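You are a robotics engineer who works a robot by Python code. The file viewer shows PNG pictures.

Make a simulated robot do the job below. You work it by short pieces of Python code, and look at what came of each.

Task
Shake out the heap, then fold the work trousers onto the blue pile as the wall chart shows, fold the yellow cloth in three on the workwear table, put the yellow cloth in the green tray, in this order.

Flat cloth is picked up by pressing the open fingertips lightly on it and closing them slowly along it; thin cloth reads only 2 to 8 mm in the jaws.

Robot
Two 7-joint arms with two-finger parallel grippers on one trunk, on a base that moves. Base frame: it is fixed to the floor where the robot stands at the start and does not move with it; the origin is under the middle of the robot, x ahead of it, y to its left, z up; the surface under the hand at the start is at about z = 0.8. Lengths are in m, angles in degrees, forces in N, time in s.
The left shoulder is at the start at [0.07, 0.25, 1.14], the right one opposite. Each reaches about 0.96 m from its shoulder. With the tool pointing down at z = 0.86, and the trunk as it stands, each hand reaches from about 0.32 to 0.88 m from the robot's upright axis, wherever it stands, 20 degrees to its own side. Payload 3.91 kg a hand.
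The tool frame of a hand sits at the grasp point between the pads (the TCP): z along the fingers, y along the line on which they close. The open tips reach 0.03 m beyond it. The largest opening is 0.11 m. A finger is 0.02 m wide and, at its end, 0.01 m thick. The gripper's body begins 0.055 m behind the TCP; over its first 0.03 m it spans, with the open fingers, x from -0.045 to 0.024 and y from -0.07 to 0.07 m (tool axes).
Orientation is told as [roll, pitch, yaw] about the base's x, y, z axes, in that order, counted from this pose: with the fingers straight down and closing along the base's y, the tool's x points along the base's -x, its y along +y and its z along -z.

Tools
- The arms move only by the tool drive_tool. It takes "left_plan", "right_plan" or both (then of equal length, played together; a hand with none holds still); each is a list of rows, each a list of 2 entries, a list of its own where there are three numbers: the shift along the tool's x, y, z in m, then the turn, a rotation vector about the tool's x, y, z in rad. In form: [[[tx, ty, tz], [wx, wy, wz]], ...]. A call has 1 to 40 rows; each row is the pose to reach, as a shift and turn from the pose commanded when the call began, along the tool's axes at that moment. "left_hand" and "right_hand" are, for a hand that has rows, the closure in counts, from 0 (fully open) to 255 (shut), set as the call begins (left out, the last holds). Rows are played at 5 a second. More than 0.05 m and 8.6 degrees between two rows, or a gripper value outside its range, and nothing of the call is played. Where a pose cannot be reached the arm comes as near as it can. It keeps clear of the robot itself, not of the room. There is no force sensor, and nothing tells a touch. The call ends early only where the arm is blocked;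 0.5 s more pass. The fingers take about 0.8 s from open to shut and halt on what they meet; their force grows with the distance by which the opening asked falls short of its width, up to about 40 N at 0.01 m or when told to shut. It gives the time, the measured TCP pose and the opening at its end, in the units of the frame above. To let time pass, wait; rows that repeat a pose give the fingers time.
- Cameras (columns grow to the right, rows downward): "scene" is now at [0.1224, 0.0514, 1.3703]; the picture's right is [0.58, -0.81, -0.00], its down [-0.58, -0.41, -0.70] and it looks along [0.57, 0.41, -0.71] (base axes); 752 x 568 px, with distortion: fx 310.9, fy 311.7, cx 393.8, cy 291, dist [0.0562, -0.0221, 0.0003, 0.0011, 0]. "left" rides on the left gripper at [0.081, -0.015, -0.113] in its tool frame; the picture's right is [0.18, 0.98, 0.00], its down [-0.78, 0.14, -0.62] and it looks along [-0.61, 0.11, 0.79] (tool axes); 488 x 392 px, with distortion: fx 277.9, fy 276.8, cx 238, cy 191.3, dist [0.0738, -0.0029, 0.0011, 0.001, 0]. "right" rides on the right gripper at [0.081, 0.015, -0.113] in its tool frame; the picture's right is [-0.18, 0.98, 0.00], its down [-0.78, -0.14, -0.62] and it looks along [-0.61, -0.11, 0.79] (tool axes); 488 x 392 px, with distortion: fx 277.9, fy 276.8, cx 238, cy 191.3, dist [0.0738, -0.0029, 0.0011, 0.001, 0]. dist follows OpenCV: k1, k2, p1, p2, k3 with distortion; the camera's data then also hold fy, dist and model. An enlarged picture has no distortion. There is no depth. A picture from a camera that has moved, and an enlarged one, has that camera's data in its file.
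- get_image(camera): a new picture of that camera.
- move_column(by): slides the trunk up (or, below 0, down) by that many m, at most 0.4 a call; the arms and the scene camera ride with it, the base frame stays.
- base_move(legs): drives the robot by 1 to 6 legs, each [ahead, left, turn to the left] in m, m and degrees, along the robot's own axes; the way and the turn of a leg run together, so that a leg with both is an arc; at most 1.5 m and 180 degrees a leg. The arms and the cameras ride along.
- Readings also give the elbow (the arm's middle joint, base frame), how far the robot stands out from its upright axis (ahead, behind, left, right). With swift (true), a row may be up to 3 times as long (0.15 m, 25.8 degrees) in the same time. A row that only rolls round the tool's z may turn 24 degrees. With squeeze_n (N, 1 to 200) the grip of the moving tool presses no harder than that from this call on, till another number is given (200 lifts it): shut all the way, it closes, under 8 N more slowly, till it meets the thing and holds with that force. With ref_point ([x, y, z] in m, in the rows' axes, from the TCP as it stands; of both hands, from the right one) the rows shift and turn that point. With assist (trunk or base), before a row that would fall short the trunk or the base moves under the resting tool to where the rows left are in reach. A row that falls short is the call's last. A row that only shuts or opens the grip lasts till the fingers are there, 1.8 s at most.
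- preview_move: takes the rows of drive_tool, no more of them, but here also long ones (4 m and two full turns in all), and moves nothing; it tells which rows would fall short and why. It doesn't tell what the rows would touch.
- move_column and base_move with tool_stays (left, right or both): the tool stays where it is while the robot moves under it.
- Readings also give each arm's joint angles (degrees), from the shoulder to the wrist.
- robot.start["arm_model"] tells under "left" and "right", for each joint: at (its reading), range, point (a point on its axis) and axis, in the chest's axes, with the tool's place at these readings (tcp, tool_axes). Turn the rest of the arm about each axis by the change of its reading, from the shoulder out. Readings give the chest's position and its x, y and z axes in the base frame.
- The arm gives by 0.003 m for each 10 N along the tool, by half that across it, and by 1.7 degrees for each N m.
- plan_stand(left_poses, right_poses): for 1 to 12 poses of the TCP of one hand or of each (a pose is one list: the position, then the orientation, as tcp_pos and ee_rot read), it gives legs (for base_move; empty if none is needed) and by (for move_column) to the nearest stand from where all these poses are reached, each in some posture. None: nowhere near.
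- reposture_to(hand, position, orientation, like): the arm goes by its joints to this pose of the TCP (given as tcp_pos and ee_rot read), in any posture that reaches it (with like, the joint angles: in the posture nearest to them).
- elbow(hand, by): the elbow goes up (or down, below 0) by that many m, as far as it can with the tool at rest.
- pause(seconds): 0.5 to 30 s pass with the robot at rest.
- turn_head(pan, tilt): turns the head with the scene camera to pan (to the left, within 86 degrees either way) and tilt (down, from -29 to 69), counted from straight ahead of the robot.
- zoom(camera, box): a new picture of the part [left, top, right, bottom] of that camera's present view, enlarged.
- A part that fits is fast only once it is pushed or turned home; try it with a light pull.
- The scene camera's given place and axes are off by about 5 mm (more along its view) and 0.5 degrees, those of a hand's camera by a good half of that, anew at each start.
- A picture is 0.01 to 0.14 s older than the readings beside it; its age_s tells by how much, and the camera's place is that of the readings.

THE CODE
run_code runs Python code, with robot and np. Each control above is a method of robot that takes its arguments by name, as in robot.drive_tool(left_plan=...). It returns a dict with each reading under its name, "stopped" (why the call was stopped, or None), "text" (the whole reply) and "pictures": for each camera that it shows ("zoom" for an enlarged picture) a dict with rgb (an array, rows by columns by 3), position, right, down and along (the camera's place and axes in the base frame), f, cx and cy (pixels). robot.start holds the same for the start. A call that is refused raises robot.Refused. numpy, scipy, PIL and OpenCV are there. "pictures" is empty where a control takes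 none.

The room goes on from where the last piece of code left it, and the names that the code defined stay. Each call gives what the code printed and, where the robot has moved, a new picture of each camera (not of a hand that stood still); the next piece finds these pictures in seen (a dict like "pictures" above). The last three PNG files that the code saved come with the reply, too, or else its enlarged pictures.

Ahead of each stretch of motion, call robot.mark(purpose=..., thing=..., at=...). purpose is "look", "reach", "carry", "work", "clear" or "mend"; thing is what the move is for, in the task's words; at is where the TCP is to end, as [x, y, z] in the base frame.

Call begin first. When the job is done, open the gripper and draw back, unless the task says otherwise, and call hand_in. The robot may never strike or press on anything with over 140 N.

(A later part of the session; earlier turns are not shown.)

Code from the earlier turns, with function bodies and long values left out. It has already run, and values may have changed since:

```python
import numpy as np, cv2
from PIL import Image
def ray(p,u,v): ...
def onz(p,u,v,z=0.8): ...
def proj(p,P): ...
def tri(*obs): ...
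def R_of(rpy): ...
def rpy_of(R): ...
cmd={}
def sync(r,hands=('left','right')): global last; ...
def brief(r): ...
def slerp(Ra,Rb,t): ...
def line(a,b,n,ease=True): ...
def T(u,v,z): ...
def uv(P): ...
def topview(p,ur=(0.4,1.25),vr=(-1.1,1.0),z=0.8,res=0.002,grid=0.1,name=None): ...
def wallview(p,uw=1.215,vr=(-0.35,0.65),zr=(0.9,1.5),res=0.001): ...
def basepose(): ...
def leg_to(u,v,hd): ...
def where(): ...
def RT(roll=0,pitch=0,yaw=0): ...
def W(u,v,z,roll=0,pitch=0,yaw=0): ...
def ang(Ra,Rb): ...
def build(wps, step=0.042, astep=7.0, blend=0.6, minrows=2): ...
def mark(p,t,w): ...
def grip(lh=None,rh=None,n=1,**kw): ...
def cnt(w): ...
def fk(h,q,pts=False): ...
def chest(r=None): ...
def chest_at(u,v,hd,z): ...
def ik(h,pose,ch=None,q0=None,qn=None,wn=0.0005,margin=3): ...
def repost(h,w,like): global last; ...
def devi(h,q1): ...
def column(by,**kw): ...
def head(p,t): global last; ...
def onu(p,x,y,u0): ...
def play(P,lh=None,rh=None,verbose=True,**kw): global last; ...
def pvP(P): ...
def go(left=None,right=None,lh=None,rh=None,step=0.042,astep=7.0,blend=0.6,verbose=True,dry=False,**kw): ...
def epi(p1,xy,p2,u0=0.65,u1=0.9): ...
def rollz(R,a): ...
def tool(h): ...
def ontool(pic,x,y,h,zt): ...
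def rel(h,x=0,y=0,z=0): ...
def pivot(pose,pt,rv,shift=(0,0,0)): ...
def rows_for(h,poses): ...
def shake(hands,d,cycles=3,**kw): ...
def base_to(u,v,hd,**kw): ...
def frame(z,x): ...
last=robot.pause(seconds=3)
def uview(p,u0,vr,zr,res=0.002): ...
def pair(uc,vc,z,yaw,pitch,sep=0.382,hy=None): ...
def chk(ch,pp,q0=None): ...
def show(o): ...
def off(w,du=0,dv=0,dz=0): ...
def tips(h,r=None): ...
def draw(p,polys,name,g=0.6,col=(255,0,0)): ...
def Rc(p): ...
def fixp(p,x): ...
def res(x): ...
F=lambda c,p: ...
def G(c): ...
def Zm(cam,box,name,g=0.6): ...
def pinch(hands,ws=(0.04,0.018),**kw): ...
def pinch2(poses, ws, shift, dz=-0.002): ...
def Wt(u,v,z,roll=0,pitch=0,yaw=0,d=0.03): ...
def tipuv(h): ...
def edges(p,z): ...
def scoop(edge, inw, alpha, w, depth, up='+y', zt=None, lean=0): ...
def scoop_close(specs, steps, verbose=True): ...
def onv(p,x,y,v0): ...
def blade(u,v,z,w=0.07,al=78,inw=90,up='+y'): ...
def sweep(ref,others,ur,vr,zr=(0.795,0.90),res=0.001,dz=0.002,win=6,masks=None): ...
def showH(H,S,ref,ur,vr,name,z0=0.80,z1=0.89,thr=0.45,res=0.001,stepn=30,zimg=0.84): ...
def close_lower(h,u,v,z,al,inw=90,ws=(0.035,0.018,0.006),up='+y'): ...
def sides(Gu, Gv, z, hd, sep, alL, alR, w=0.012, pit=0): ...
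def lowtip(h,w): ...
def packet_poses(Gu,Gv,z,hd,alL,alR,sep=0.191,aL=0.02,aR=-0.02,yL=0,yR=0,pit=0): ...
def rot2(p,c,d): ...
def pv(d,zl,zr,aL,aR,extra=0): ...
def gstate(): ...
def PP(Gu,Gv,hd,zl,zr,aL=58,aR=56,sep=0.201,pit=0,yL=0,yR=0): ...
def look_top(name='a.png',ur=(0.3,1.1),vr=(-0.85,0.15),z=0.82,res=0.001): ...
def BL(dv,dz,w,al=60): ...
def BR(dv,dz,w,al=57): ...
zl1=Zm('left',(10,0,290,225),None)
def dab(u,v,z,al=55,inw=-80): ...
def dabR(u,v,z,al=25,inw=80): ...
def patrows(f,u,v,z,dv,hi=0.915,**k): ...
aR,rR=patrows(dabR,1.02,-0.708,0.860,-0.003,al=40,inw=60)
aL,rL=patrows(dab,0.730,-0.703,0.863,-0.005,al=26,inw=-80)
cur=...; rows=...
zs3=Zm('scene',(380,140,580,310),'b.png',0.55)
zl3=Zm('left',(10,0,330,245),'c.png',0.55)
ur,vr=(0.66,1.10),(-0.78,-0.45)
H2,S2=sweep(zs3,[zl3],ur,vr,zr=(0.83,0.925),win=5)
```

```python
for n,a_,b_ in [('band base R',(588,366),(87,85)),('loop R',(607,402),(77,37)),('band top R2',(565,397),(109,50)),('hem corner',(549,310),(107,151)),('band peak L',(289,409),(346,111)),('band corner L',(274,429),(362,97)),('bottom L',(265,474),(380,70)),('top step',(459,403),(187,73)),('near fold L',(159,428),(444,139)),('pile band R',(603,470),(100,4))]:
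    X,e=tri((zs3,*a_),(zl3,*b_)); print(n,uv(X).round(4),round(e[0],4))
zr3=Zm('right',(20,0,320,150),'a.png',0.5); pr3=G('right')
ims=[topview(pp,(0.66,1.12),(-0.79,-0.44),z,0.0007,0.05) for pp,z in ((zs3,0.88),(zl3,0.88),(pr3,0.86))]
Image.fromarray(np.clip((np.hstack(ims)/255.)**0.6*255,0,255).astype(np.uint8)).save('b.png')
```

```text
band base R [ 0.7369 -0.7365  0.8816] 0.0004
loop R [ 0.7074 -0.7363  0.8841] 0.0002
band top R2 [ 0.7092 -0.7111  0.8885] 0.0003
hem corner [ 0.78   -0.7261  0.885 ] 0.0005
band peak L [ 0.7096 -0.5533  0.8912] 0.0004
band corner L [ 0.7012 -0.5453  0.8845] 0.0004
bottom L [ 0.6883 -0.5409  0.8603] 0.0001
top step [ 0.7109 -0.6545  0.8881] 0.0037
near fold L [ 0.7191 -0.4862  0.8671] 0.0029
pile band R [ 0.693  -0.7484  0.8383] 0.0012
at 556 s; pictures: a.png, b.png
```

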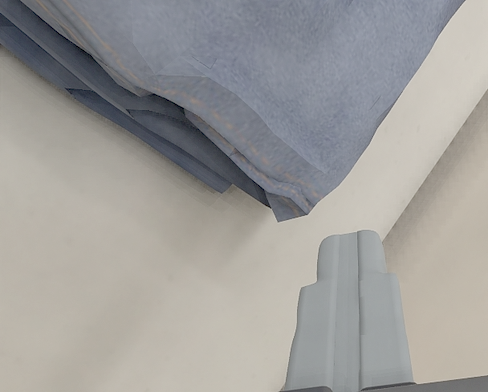

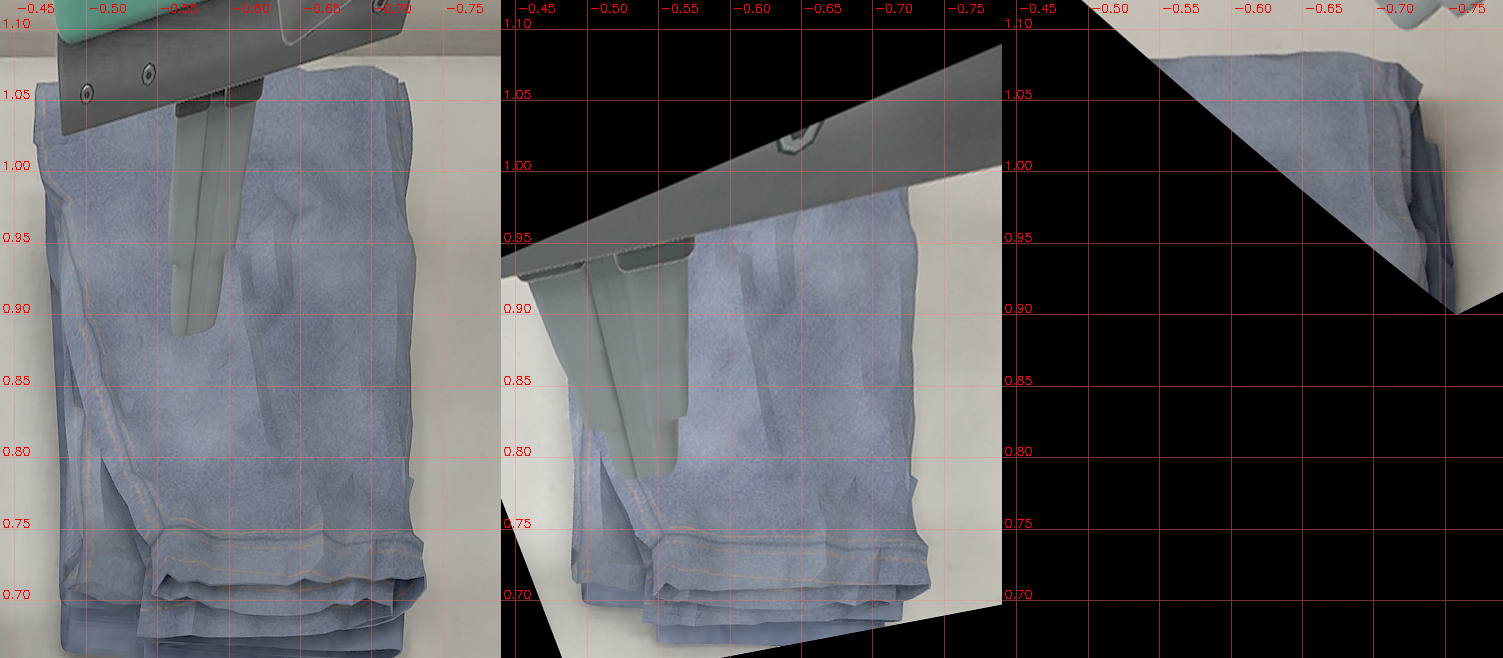

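```python
mark('reach','yellow cloth',T(0.97,0.62,0.86))
base_to(0.20,0.40,0); where()
pY=G('scene')
zY=Zm('scene',(210,100,370,220),'a.png',0.8)
```

```text
base uv [0.2043 0.4095] hd -0.5 chest z 1.1285
  left uvz [0.7146 0.3314 1.0599] rpy(table) [-12.   -0.    3.2] w 0.0001 q [112.9, 14.4, -98.5, 99.9, 112.0, -71.9, 86.2]
  right uvz [1.     0.0958 1.026 ] rpy(table) [ 40.    0.1 -26.6] w 0.0 q [81.6, 40.2, -63.9, 59.2, 103.0, -76.7, 41.8]
at 561 s; pictures: scene, right, left, a.png
```

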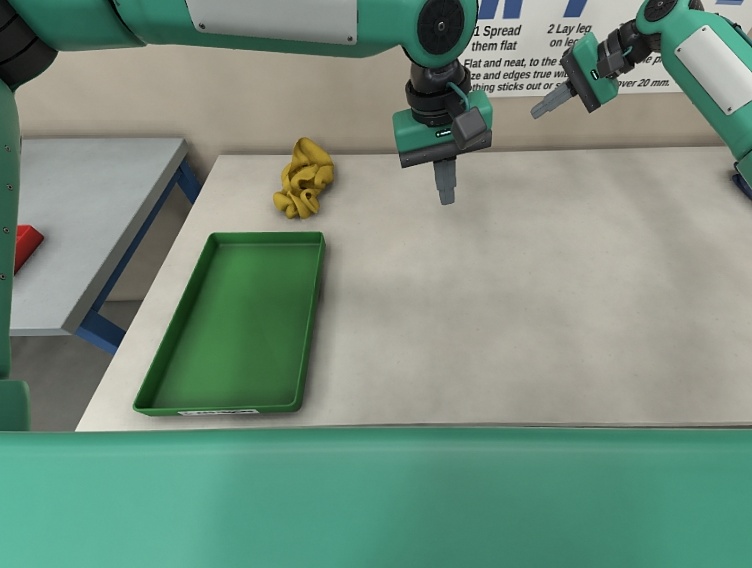

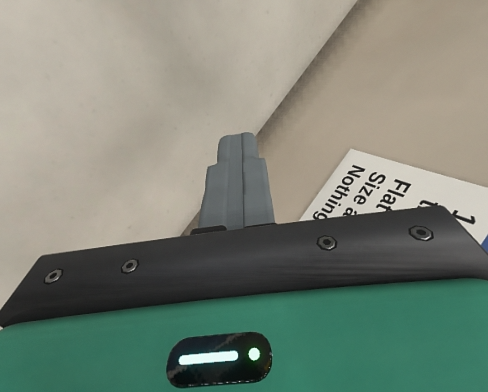

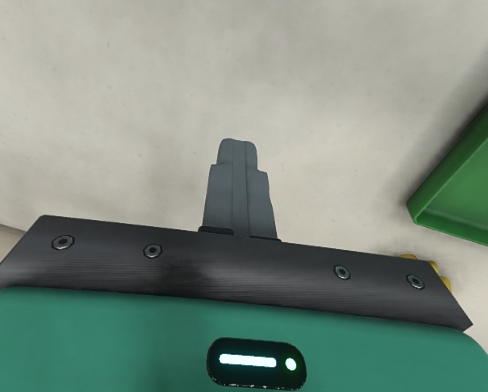

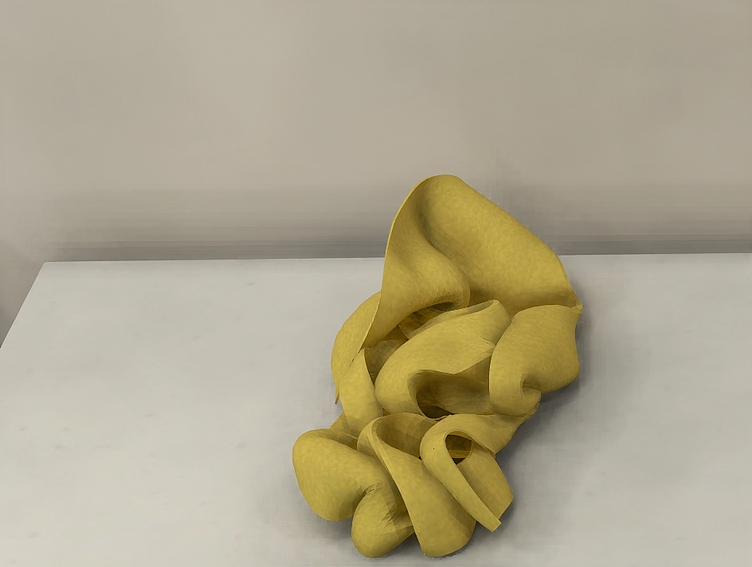

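```python
zY=Zm('scene',(260,130,350,225),'a.png',0.8)
La=W(0.88,0.60,1.00,0,-12,0)
Ra=W(0.78,0.10,1.03,30,-10,0)
print(ik('left',La),ik('right',Ra))
mark('reach','yellow cloth',T(0.95,0.62,0.83))
go(left=[La],right=[Ra],lh=cnt(0.05),rh=cnt(0.05))
zYl=Zm('left',(100,20,380,245),'b.png',0.8)
```

```text
(array([ 110.8,   36.3, -111.7,   92. ,   96.8,  -73.3,   53.8]), 0.0, np.float64(0.0), array([0.6 , 0.87, 1.24])) (array([ 76.7,  64.7, -63.2, 105. , 105.8, -79.6,  36.3]), 0.0, np.float64(0.0), array([ 0.46, -0.2 ,  1.09]))
base uv [0.2044 0.4093] hd -0.5 chest z 1.1323
  left uvz [0.8797 0.6009 0.9991] rpy(table) [ -0.3 -11.8   0.3] w 0.0505 q [109.3, 36.7, -109.5, 92.3, 95.5, -74.6, 54.6]
  right uvz [0.7803 0.0996 1.0321] rpy(table) [ 30.  -10.1  -0.3] w 0.0503 q [75.2, 65.0, -61.5, 105.4, 105.4, -79.8, 36.4]
  err {'left': [-0.0003, 0.0009, -0.0009], 'right': [0.0003, -0.0004, 0.0021]} t 563.4
at 563 s; pictures: scene, right, left, a.png, b.png
```

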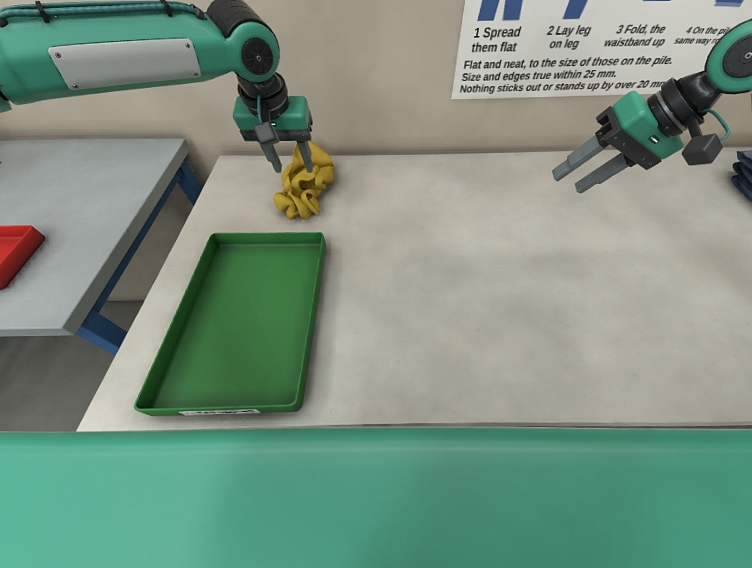

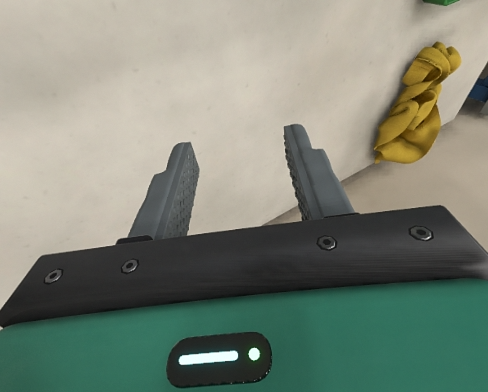

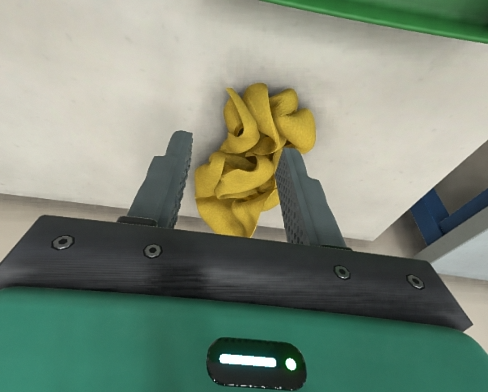

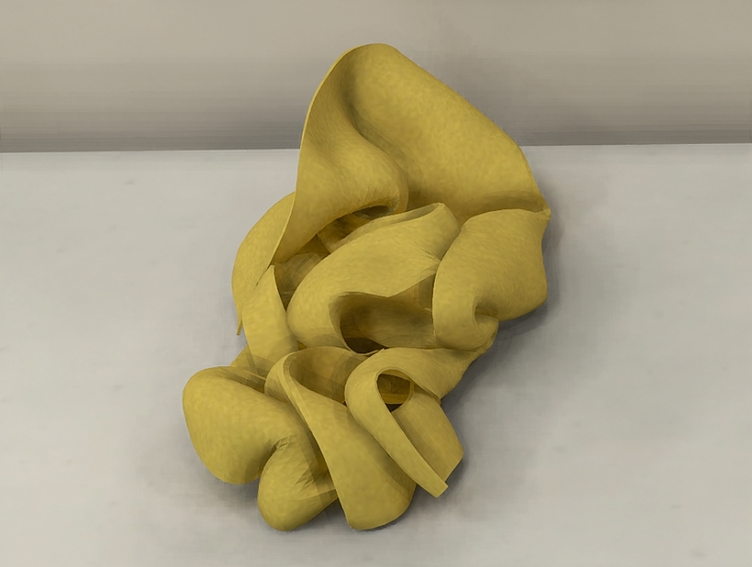

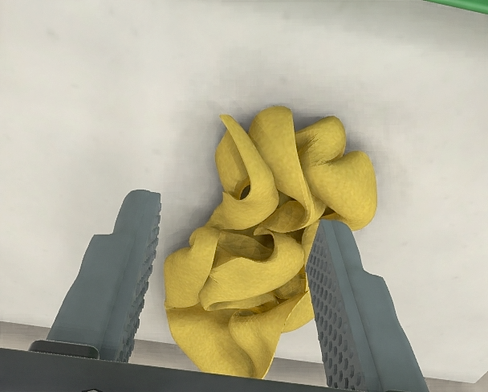

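```python
zYl2=Zm('left',(200,70,300,160),'a.png',0.8); zYr=Zm('right',(350,25,488,175),'b.png',0.8)
for n,a_,b_ in [('corner',(440,494),(222,114)),('right pt',(549,212),(166,305))]:
    X,e=tri((zY,*a_),(zYl,*b_)); print(n,uv(X).round(4),round(e[0],4))
zs=Zm('scene',(260,130,350,225),None)
ur,vr=(0.90,1.20),(0.56,0.80)
H2,S2=sweep(zY,[zYl],ur,vr,zr=(0.795,0.92),win=4)
showH(H2,S2,zY,ur,vr,'c.png',z0=0.80,z1=0.90,stepn=15,thr=0.4)
```

```text
corner [0.9326 0.5942 0.8173] 0.0017
right pt [1.131  0.5712 0.8117] 0.0001
at 563 s; pictures: a.png, b.png, c.png
```

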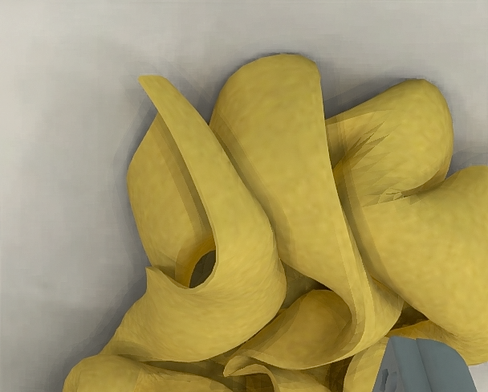

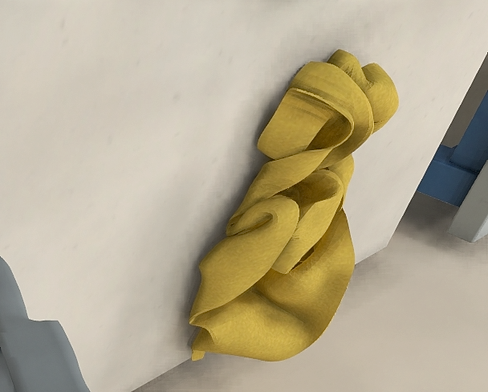

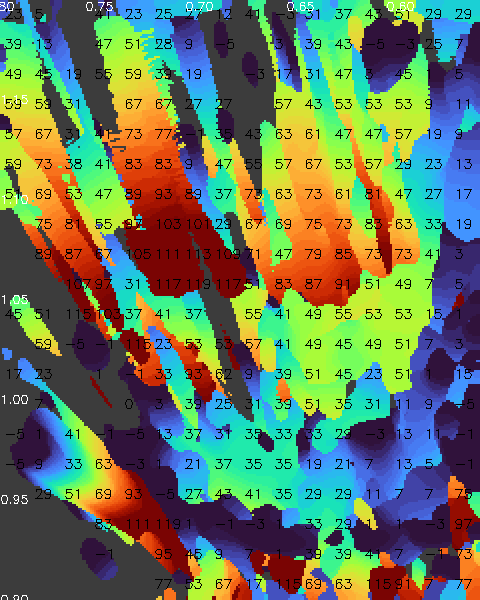

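```python
zYl3=Zm('left',(190,140,290,235),'a.png',0.8); zYr2=Zm('right',(365,85,450,170),'b.png',0.8); zYr3=Zm('right',(395,35,470,105),'c.png',0.8)
```

```text
at 563 s; pictures: a.png, b.png, c.png
```

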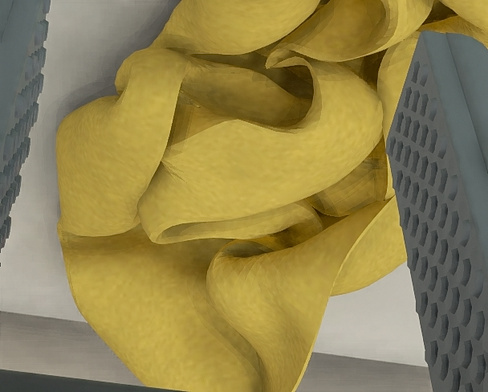

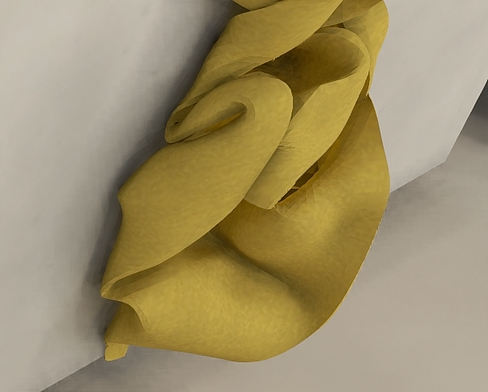

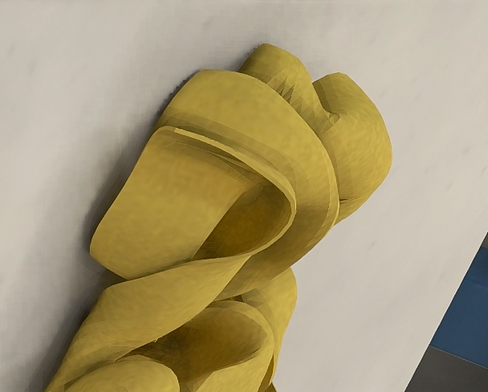

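```python
for n,obs in [('tipA',[(zY,447,488),(zYl2,140,77),(zYr3,176,130)]),('tipB',[(zY,437,496),(zYl2,163,77),(zYr3,162,128)]),('lowflap',[(zY,463,456),(zYl2,128,175),(zYr3,90,250)])]:
    X,e=tri(*obs); print(n,uv(X).round(4),np.round(e,4))
gY=Wt(0.9425,0.6025,0.810,0,-10,38)
pre=off(gY,-0.006,-0.005,0.05)
print(ik('left',gY))
go(left=[pre],lh=cnt(0.026))
zq=Zm('left',(150,50,330,195),'a.png',0.8)
for n,obs in [('tip',[(zY,442,492),(zYl2,151,77)])]:
    X,e=tri(*obs); print(proj(zq,X[None]), uv(X))
print(proj(zq,np.array([T(0.9425,0.6025,0.822)])))
```

```text
tipA [0.9295 0.5916 0.8233] [0.0011 0.0014 0.0007]
tipB [0.933  0.5974 0.8155] [0.0007 0.0012 0.0007]
lowflap [0.9727 0.5934 0.8049] [0.0026 0.0019 0.0044]
(array([  94.5,   25.4, -115. ,   72.4,   90.8,  -68.3,   86.3]), 0.0, np.float64(0.0), array([0.65, 0.81, 1.15]))
base uv [0.2043 0.4094] hd -0.5 chest z 1.1286
  left uvz [0.9315 0.5947 0.8904] rpy(table) [-0.1 -9.8 37.8] w 0.0258 q [100.2, 26.6, -114.8, 76.7, 93.6, -71.8, 87.4]
  right uvz [0.7802 0.0994 1.0322] rpy(table) [ 30.  -10.   -0.3] w 0.0503 q [75.5, 65.0, -61.4, 105.3, 105.6, -80.1, 36.5]
  err {'left': [-0.0009, 0.0004, 0.0009]} t 565.4
[[237.2676 145.8895]] [0.9344 0.5949 0.816 ]
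[[232.9812 197.662 ]]
at 565 s; pictures: scene, left, a.png
```

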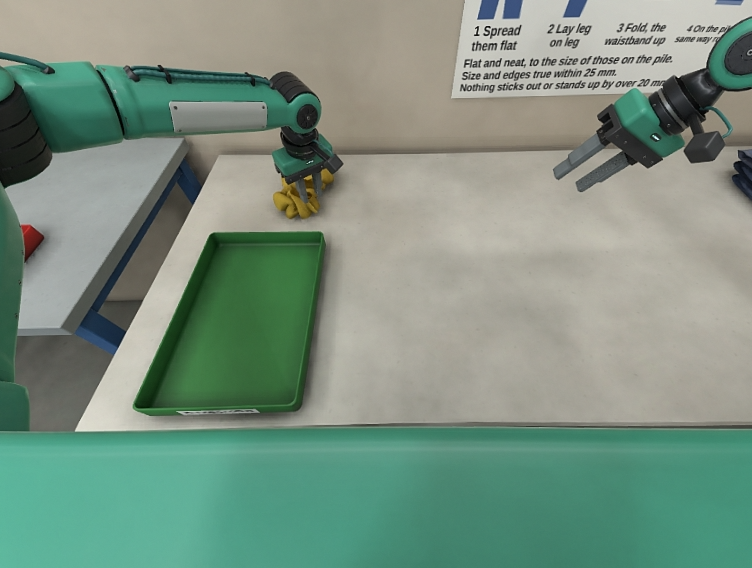

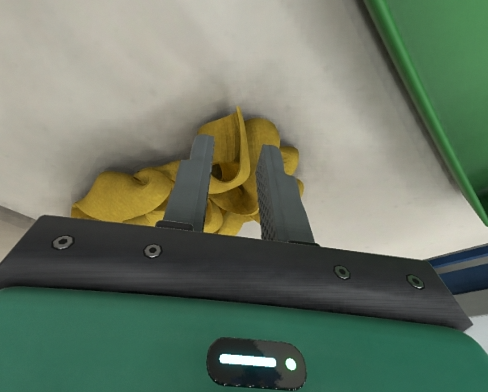

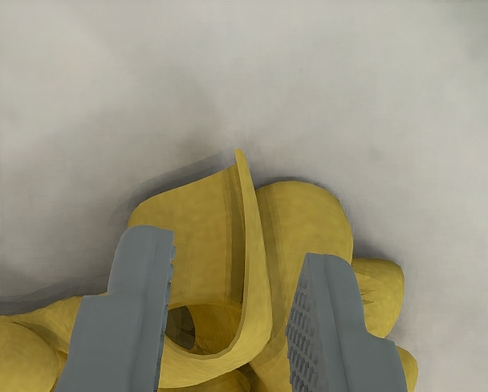

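```python
gY=Wt(0.9425-0.0022,0.6025+0.0028,0.811,0,-10,38)
mark('reach','yellow cloth',gY)
mid=off(gY,-0.003,-0.002,0.024)
play({'left':line(cmd['left'],mid,3,True)+[mid]},lh=cnt(0.016),verbose=False)
zq=Zm('left',(180,70,300,180),'a.png',0.8)
play({'left':line(mid,gY,3,True)},verbose=False)
zq=Zm('left',(180,70,300,180),'b.png',0.8)
```

```text
at 568 s; pictures: scene, left, a.png, b.png
```

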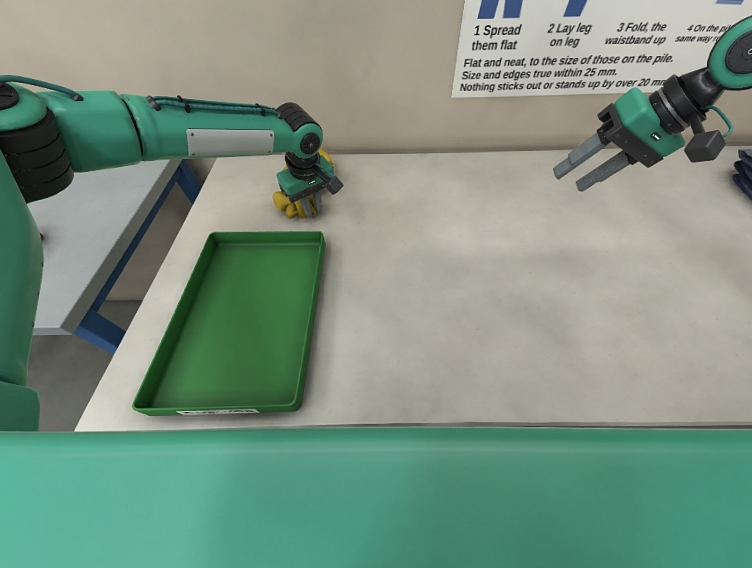

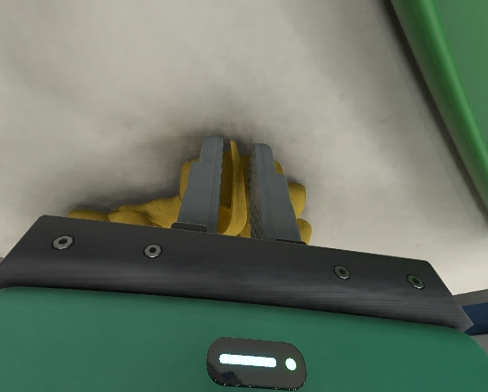

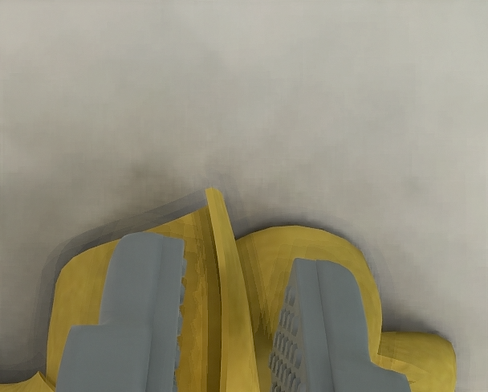

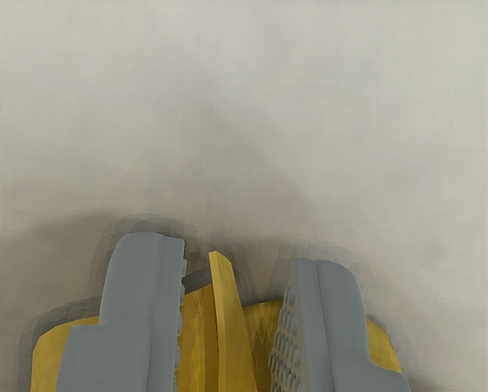

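```python
grip(lh=255,n=1)
P1=Wt(0.945,0.59,0.93,-5,-10,32); P2=Wt(0.94,0.48,1.12,-30,-10,18); P3=Wt(0.86,0.30,1.25,-55,-10,5)
q0=last['left_joint angles']
for s in (P1,P2,P3):
    o=ik('left',s,q0=q0); print(o); q0=o[0]
mark('work','yellow cloth',P3)
go(left=[P1],verbose=True)
Zm('scene',(230,90,390,240),'a.png',0.8)
```

```text
base uv [0.2044 0.4093] hd -0.5 chest z 1.1273
  left uvz [0.935  0.6025 0.8389] rpy(table) [ 0.3 -9.7 37.7] w 0.0018 q [96.4, 25.9, -116.6, 74.5, 91.9, -68.0, 87.1]
  right uvz [0.7805 0.0993 1.0321] rpy(table) [ 30.  -10.   -0.3] w 0.0503 q [75.6, 64.9, -61.3, 105.3, 105.6, -80.2, 36.6]
  err {'left': [-0.0012, 0.0004, -0.0016]} t 568.4
(array([ 104.3,   29.1, -111.2,   77.5,   96.6,  -72.2,   78.9]), 0.0, np.float64(0.0), array([0.63, 0.83, 1.21]))
(array([109.2,  30.1, -93.9,  77.6, 108.8, -67.8,  63.5]), 0.0, np.float64(0.0), array([0.62, 0.84, 1.24]))
(array([107.3,  20.9, -78.7,  78.8, 118.9, -56.1,  60. ]), 0.0, np.float64(0.0), array([0.64, 0.78, 1.25]))
base uv [0.2043 0.4094] hd -0.5 chest z 1.129
  left uvz [0.9374 0.5881 0.9583] rpy(table) [ -5. -10.  32.] w 0.0018 q [104.7, 29.1, -111.3, 78.5, 96.5, -72.3, 79.9]
  right uvz [0.7806 0.0994 1.0321] rpy(table) [ 30.  -10.   -0.3] w 0.0503 q [75.5, 64.9, -61.4, 105.2, 105.6, -80.1, 36.5]
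  err {'left': [-0.0018, -0.0014, -0.0011]} t 569.7
at 570 s; pictures: scene, left, a.png
```

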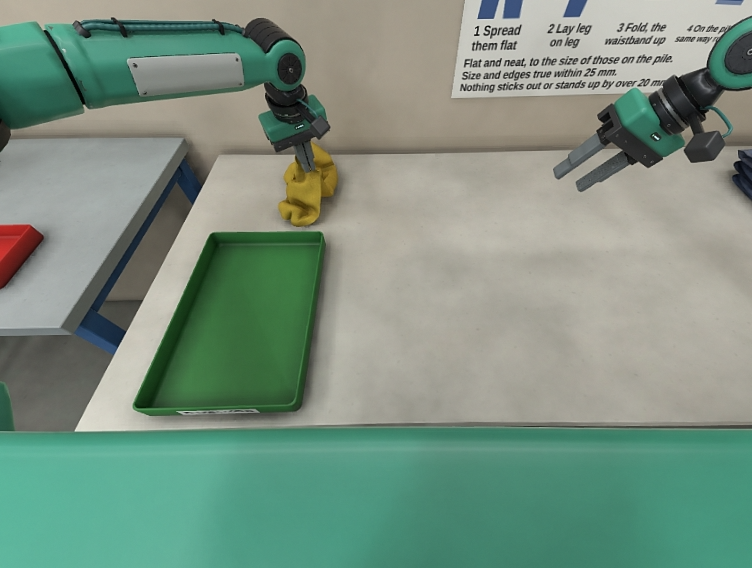

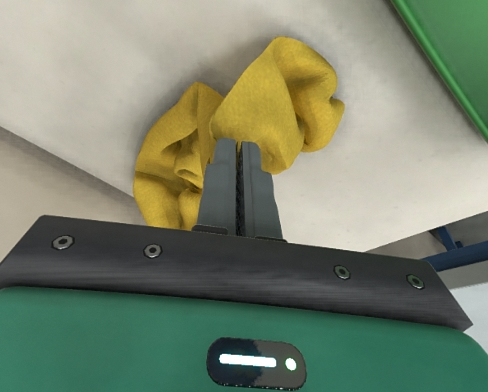

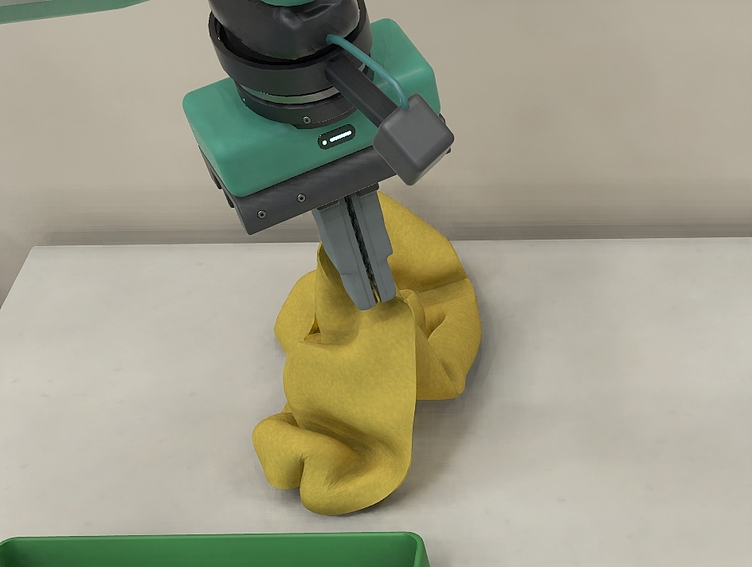

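```python
P2=Wt(0.95,0.52,1.12,-28,-10,20); P3=Wt(0.86,0.32,1.27,-55,-10,5)
go(left=[P2,P3])
pY=G('scene')
Zm('scene',(330,0,560,300),'a.png',0.8)
```

```text
base uv [0.2044 0.4093] hd -0.5 chest z 1.1297
  left uvz [0.8533 0.3451 1.2892] rpy(table) [-54.9  -9.9   5. ] w 0.0018 q [109.3, 22.7, -78.5, 79.1, 120.8, -57.8, 59.6]
  right uvz [0.7805 0.0994 1.0321] rpy(table) [ 30.  -10.   -0.3] w 0.0503 q [75.4, 64.9, -61.4, 105.3, 105.5, -80.0, 36.5]
  err {'left': [-0.0016, 0.0008, 0.0023]} t 572.6
at 574 s; pictures: scene, left, a.png
```

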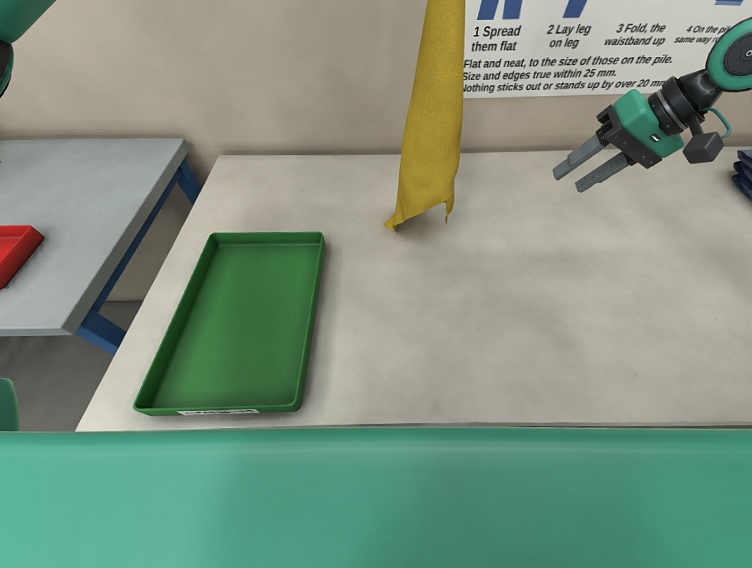

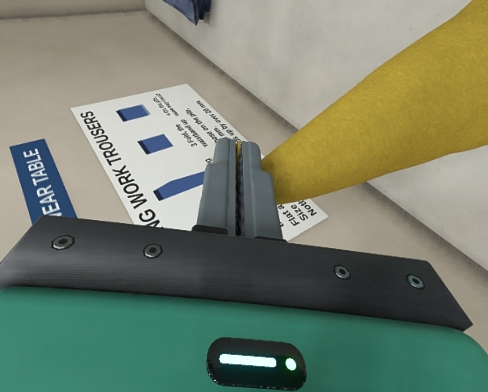

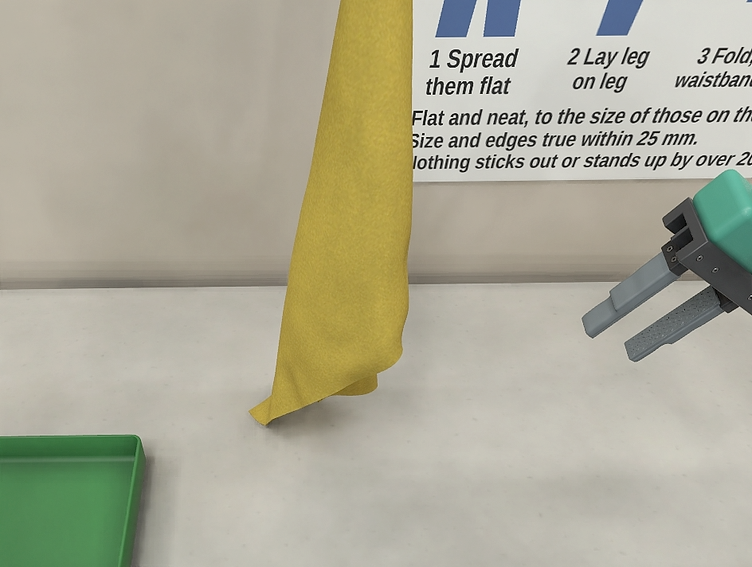

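```python
mark('look','yellow cloth',cmd['left'])
head(0,38)
pY=G('scene'); pr=G('right')
zY=Zm('scene',(330,60,560,350),'a.png',0.8)
Image.fromarray(pr['rgb']).resize((976,784)).save('b.png')
```

```text
at 577 s; pictures: scene, a.png, b.png
```

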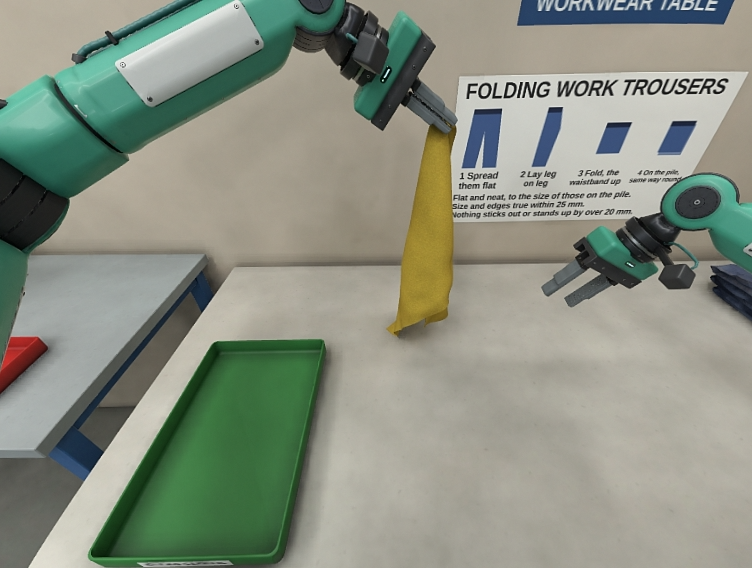

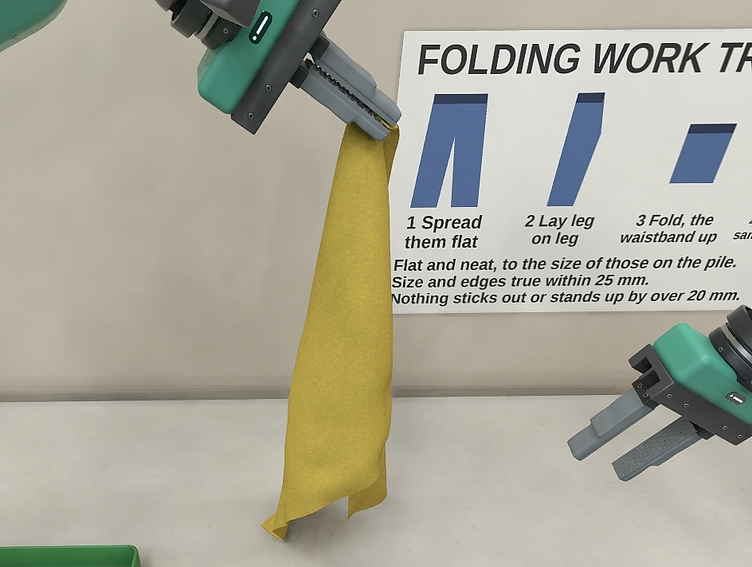

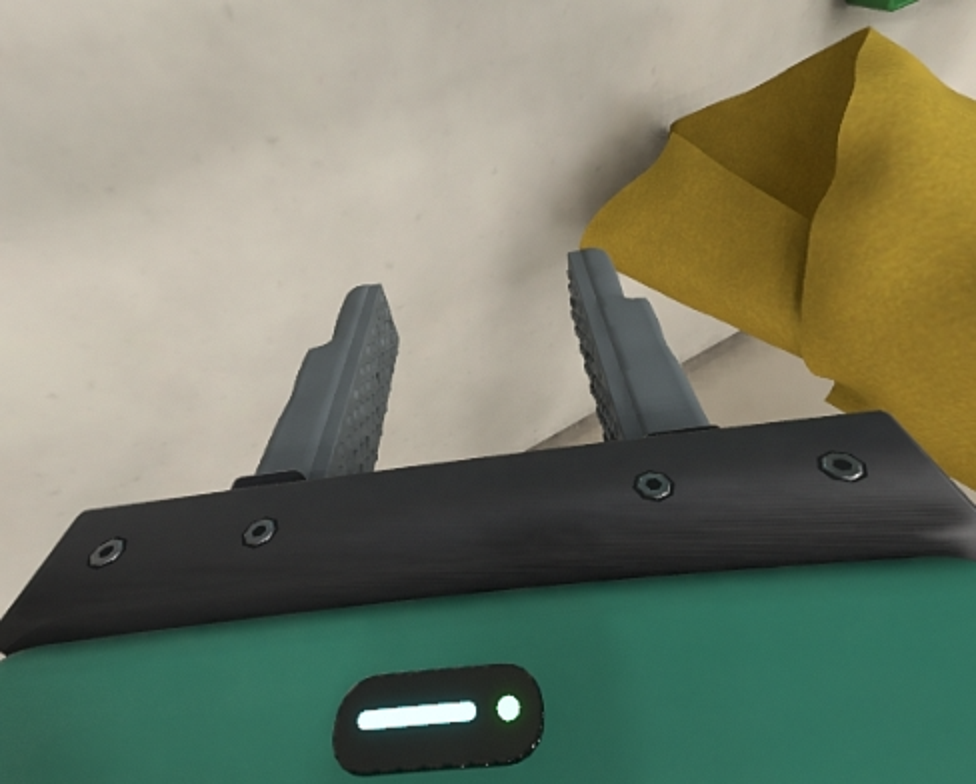

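```python
pr0=pr
Rb=W(0.78,0.08,0.99,72,-5,0)
print(ik('right',Rb))
mark('reach','yellow cloth',T(0.9,0.3,0.95))
go(right=[Rb])
pr=G('right'); zY=Zm('scene',(360,230,500,350),'a.png',0.8)
Image.fromarray(np.rot90(pr['rgb'])).resize((784,976)).save('b.png')
```

```text
(array([ 50.3,  65.5, -48.4,  91.6, 143.9, -71.9,   6.1]), 0.0, np.float64(0.0), array([ 0.42, -0.2 ,  1.02]))
base uv [0.2044 0.4093] hd -0.5 chest z 1.1302
  left uvz [0.8528 0.3443 1.2874] rpy(table) [-54.9 -10.    5. ] w 0.0018 q [109.2, 22.7, -78.6, 79.3, 120.7, -57.7, 59.7]
  right uvz [0.7815 0.0805 0.9896] rpy(table) [72.1 -4.9 -0.1] w 0.0503 q [53.0, 67.0, -52.7, 91.9, 146.3, -70.7, 4.2]
  err {'right': [0.0015, 0.0005, -0.0004]} t 580.1
at 580 s; pictures: scene, right, a.png, b.png
```

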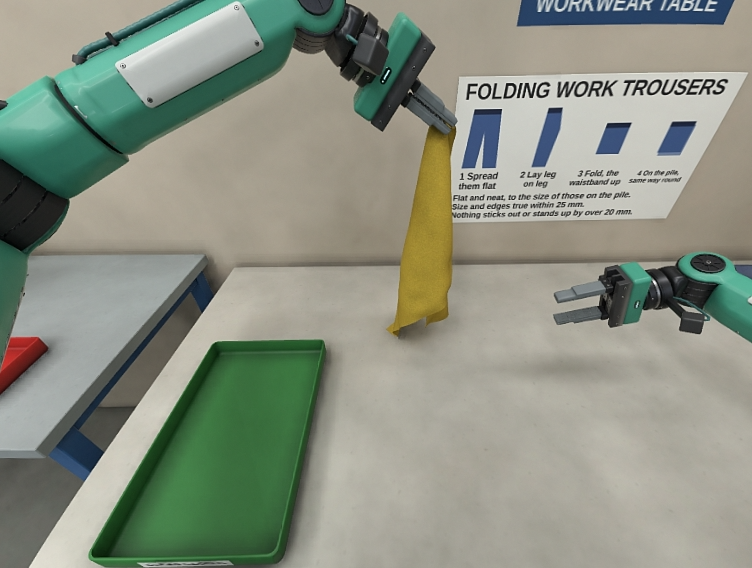

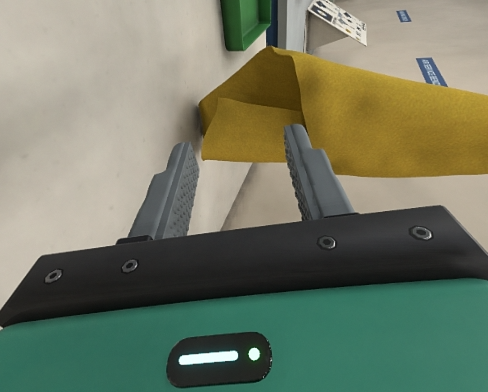

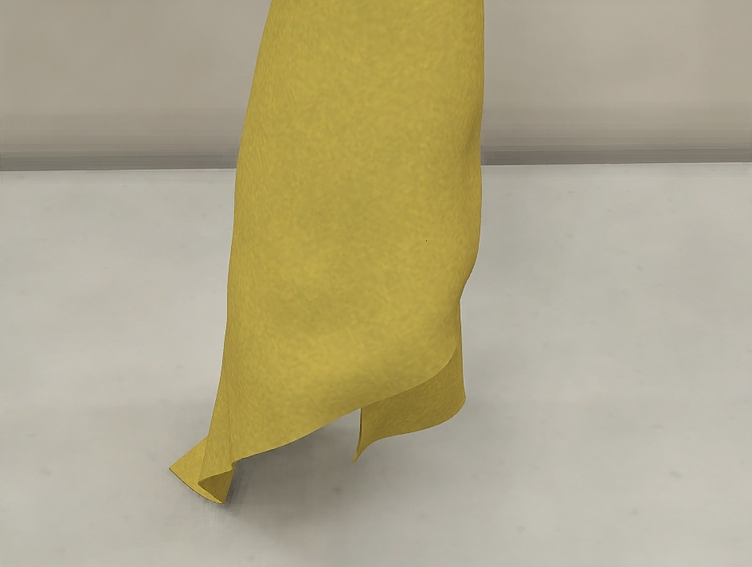

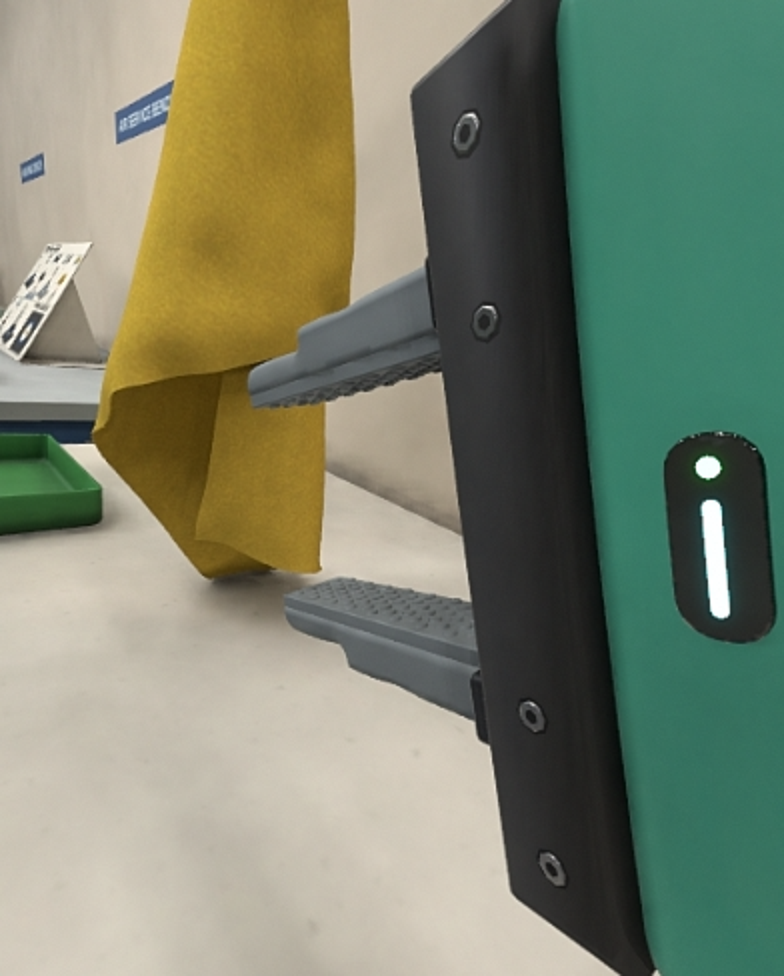

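```python
zr=Zm('right',(180,30,330,185),'a.png',0.8)
for n,a_,b_ in [('corner A',(355,462),(218,98.5)),('far fold',(465,400),(202,160)),('lowest',(222,502),(198,105)),('front',(330,425),(271,47))]:
    X,e=tri((zY,*a_),(pr,*b_)); print(n,uv(X).round(4),round(e[0],4),'dist from grip',np.linalg.norm(uv(X)-tipuv('left')).round(3))
print(tipuv('left'))
Zm('scene',(400,90,490,170),'b.png',0.8)
```

```text
corner A [0.8457 0.335  0.873 ] 0.0007 dist from grip 0.398
far fold [0.9069 0.2725 0.8601] 0.0042 dist from grip 0.416
lowest [0.8842 0.3968 0.8065] 0.0007 dist from grip 0.471
front [0.7891 0.3546 0.9473] 0.002 dist from grip 0.332
[0.8579 0.3201 1.2704]
at 580 s; pictures: a.png, b.png
```

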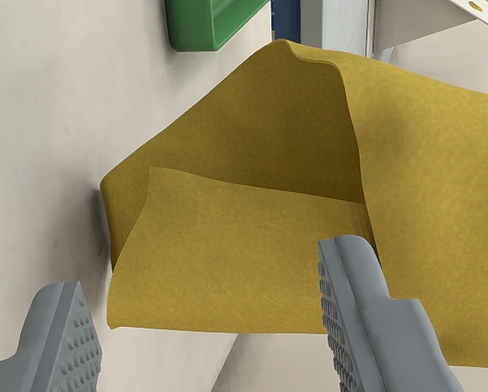

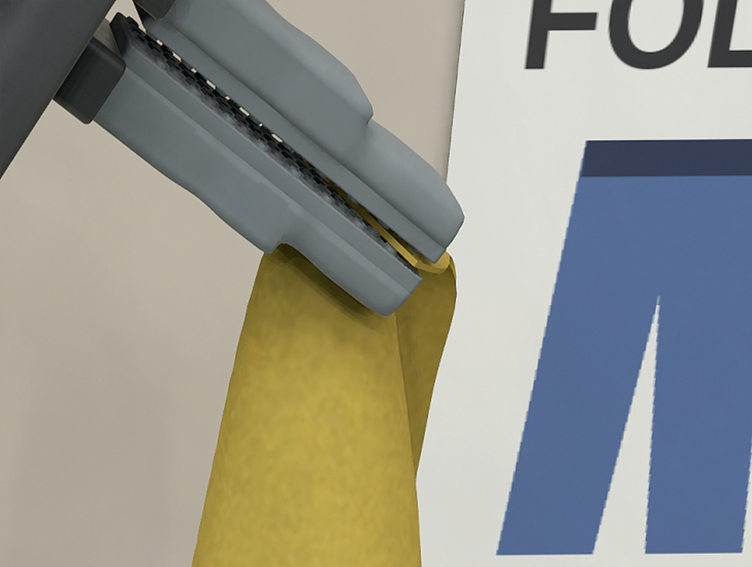

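```python
q0=last['left_joint angles']
seq=[Wt(0.86,0.34,1.32,-56,-10,15),Wt(0.86,0.42,1.33,-58,-5,55),Wt(0.85,0.50,1.33,-60,0,95),Wt(0.83,0.56,1.33,-62,0,135)]
for s in seq:
    o=ik('left',s,q0=q0); print(o); q0=o[0]
go(left=seq,dry=True)
```

```text
(array([115.4,  24.7, -80.7,  80.2, 117.1, -56.1,  71.1]), 0.0, np.float64(0.0), array([0.62, 0.8 , 1.29]))
(array([126.4,  31.8, -89.4,  96.6,  86.3, -59.5, 128.1]), 0.0, np.float64(0.0), array([0.57, 0.85, 1.34]))
(array([135. ,  29. , -97.4, 101.6,  72.8, -83.1, 168.2]), 0.0, np.float64(0.0), array([0.54, 0.83, 1.38]))
(array([ 130.4,   20.6,  -94.4,   84.9,   63.8, -112. ,  169. ]), 0.0544, np.float64(11.2), array([0.57, 0.77, 1.38]))
left hand would fall short: row 18, 19, 20 (row 18: joint 6, 7 at its end (1 is at the shoulder); short by 0.009 m and 9.0 degrees; another posture of the arm reaches the last pose; with assist the robot looks for a place from which the rows are in reach)
at 580 s; pictures: scene
```

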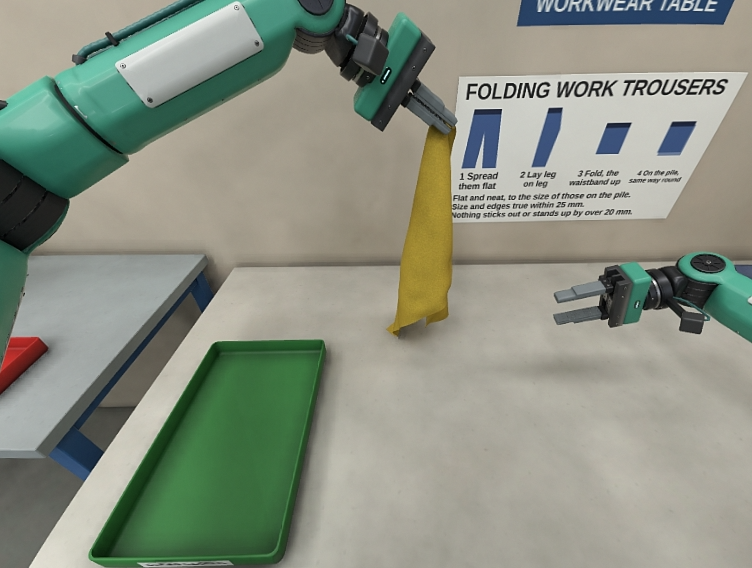

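```python
for pit in (-20,0,20,35):
  for yaw in (100,120):
    q0=last['left_joint angles']
    for f in (0.33,0.66,1):
        s=Wt(0.86,0.32+0.2*f,1.33,-55-15*f,-10+(pit+10)*f,5+(yaw-5)*f); o=ik('left',s,q0=q0); q0=o[0]
    print(pit,yaw,o,uv(s[1][:,2]*1000).round(0))
```

```text
-20 100 (array([133.1,  26.4, -99.4, 104.1,  58.3, -92.9, 158.5]), 0.0, np.float64(0.0), array([0.55, 0.81, 1.38])) [ 905.  278. -321.]
-20 120 (array([ 133.9,   15.8, -103.6,   93.4,   62.1, -107.7,  166.9]), 0.0, np.float64(0.0), array([0.57, 0.74, 1.4 ])) [ 755.  571. -321.]
0 100 (array([121. ,  30.3, -83.7, 106.1,  51.8, -95.5, 169. ]), 0.0, np.float64(0.0), array([0.59, 0.84, 1.32])) [ 925.  163. -342.]
0 120 (array([ 116.8,   21. ,  -80.1,   95.6,   43.4, -112. ,  169. ]), 0.0189, np.float64(4.0), array([0.62, 0.78, 1.31])) [ 814.  470. -342.]
20 100 (array([  96.3,   25.4,  -52.7,  108.9,   34.1, -105. ,  169. ]), 0.0, np.float64(0.0), array([0.65, 0.81, 1.18])) [ 946.   48. -321.]
20 120 (array([  95.6,   18.5,  -54.7,  100.7,   18.6, -112. ,  169. ]), 0.0314, np.float64(6.5), array([0.66, 0.76, 1.18])) [ 872.  369. -321.]
35 100 (array([  83.9,   17.7,  -36.6,  111.2,   22.2, -106.9,  169. ]), 0.0, np.float64(0.0), array([0.67, 0.76, 1.11])) [ 959.  -30. -280.]
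35 120 (array([  71.3,  -18.3,  -15.3,  104.9,  -37.7, -109.6,  136. ]), 0.0, np.float64(0.0), array([0.64, 0.52, 1.03])) [ 912.  300. -280.]
at 580 s; pictures: none, as the robot has not moved
```

```python
seq=[Wt(0.86,0.335,1.325,-57,-11,15)]+[Wt(0.86,0.32+0.16*f,1.34,-55-15*f,-10-10*f,5+105*f) for f in (0.4,0.7,1)]
mark('work','yellow cloth',seq[-1])
go(left=seq,step=0.03,astep=6)
robot.pause(seconds=1.5)
pY=G('scene'); pr=G('right')
zY=Zm('scene',(230,60,440,350),'a.png',0.8)
Image.fromarray(np.rot90(pr['rgb'])).resize((784,976)).save('b.png')
```

```text
base uv [0.2044 0.4093] hd -0.5 chest z 1.1309
  left uvz [0.8341 0.4684 1.3494] rpy(table) [-70.2 -20.3 109.7] w 0.0018 q [146.4, 11.5, -115.8, 94.7, 73.2, -89.5, 168.3]
  right uvz [0.7815 0.0802 0.9896] rpy(table) [72.1 -4.9 -0.2] w 0.0503 q [53.1, 66.9, -52.7, 91.8, 146.3, -70.8, 4.4]
  err {'left': [-0.0006, 0.0014, -0.0002]} t 585.0
at 588 s; pictures: scene, left, a.png, b.png
```

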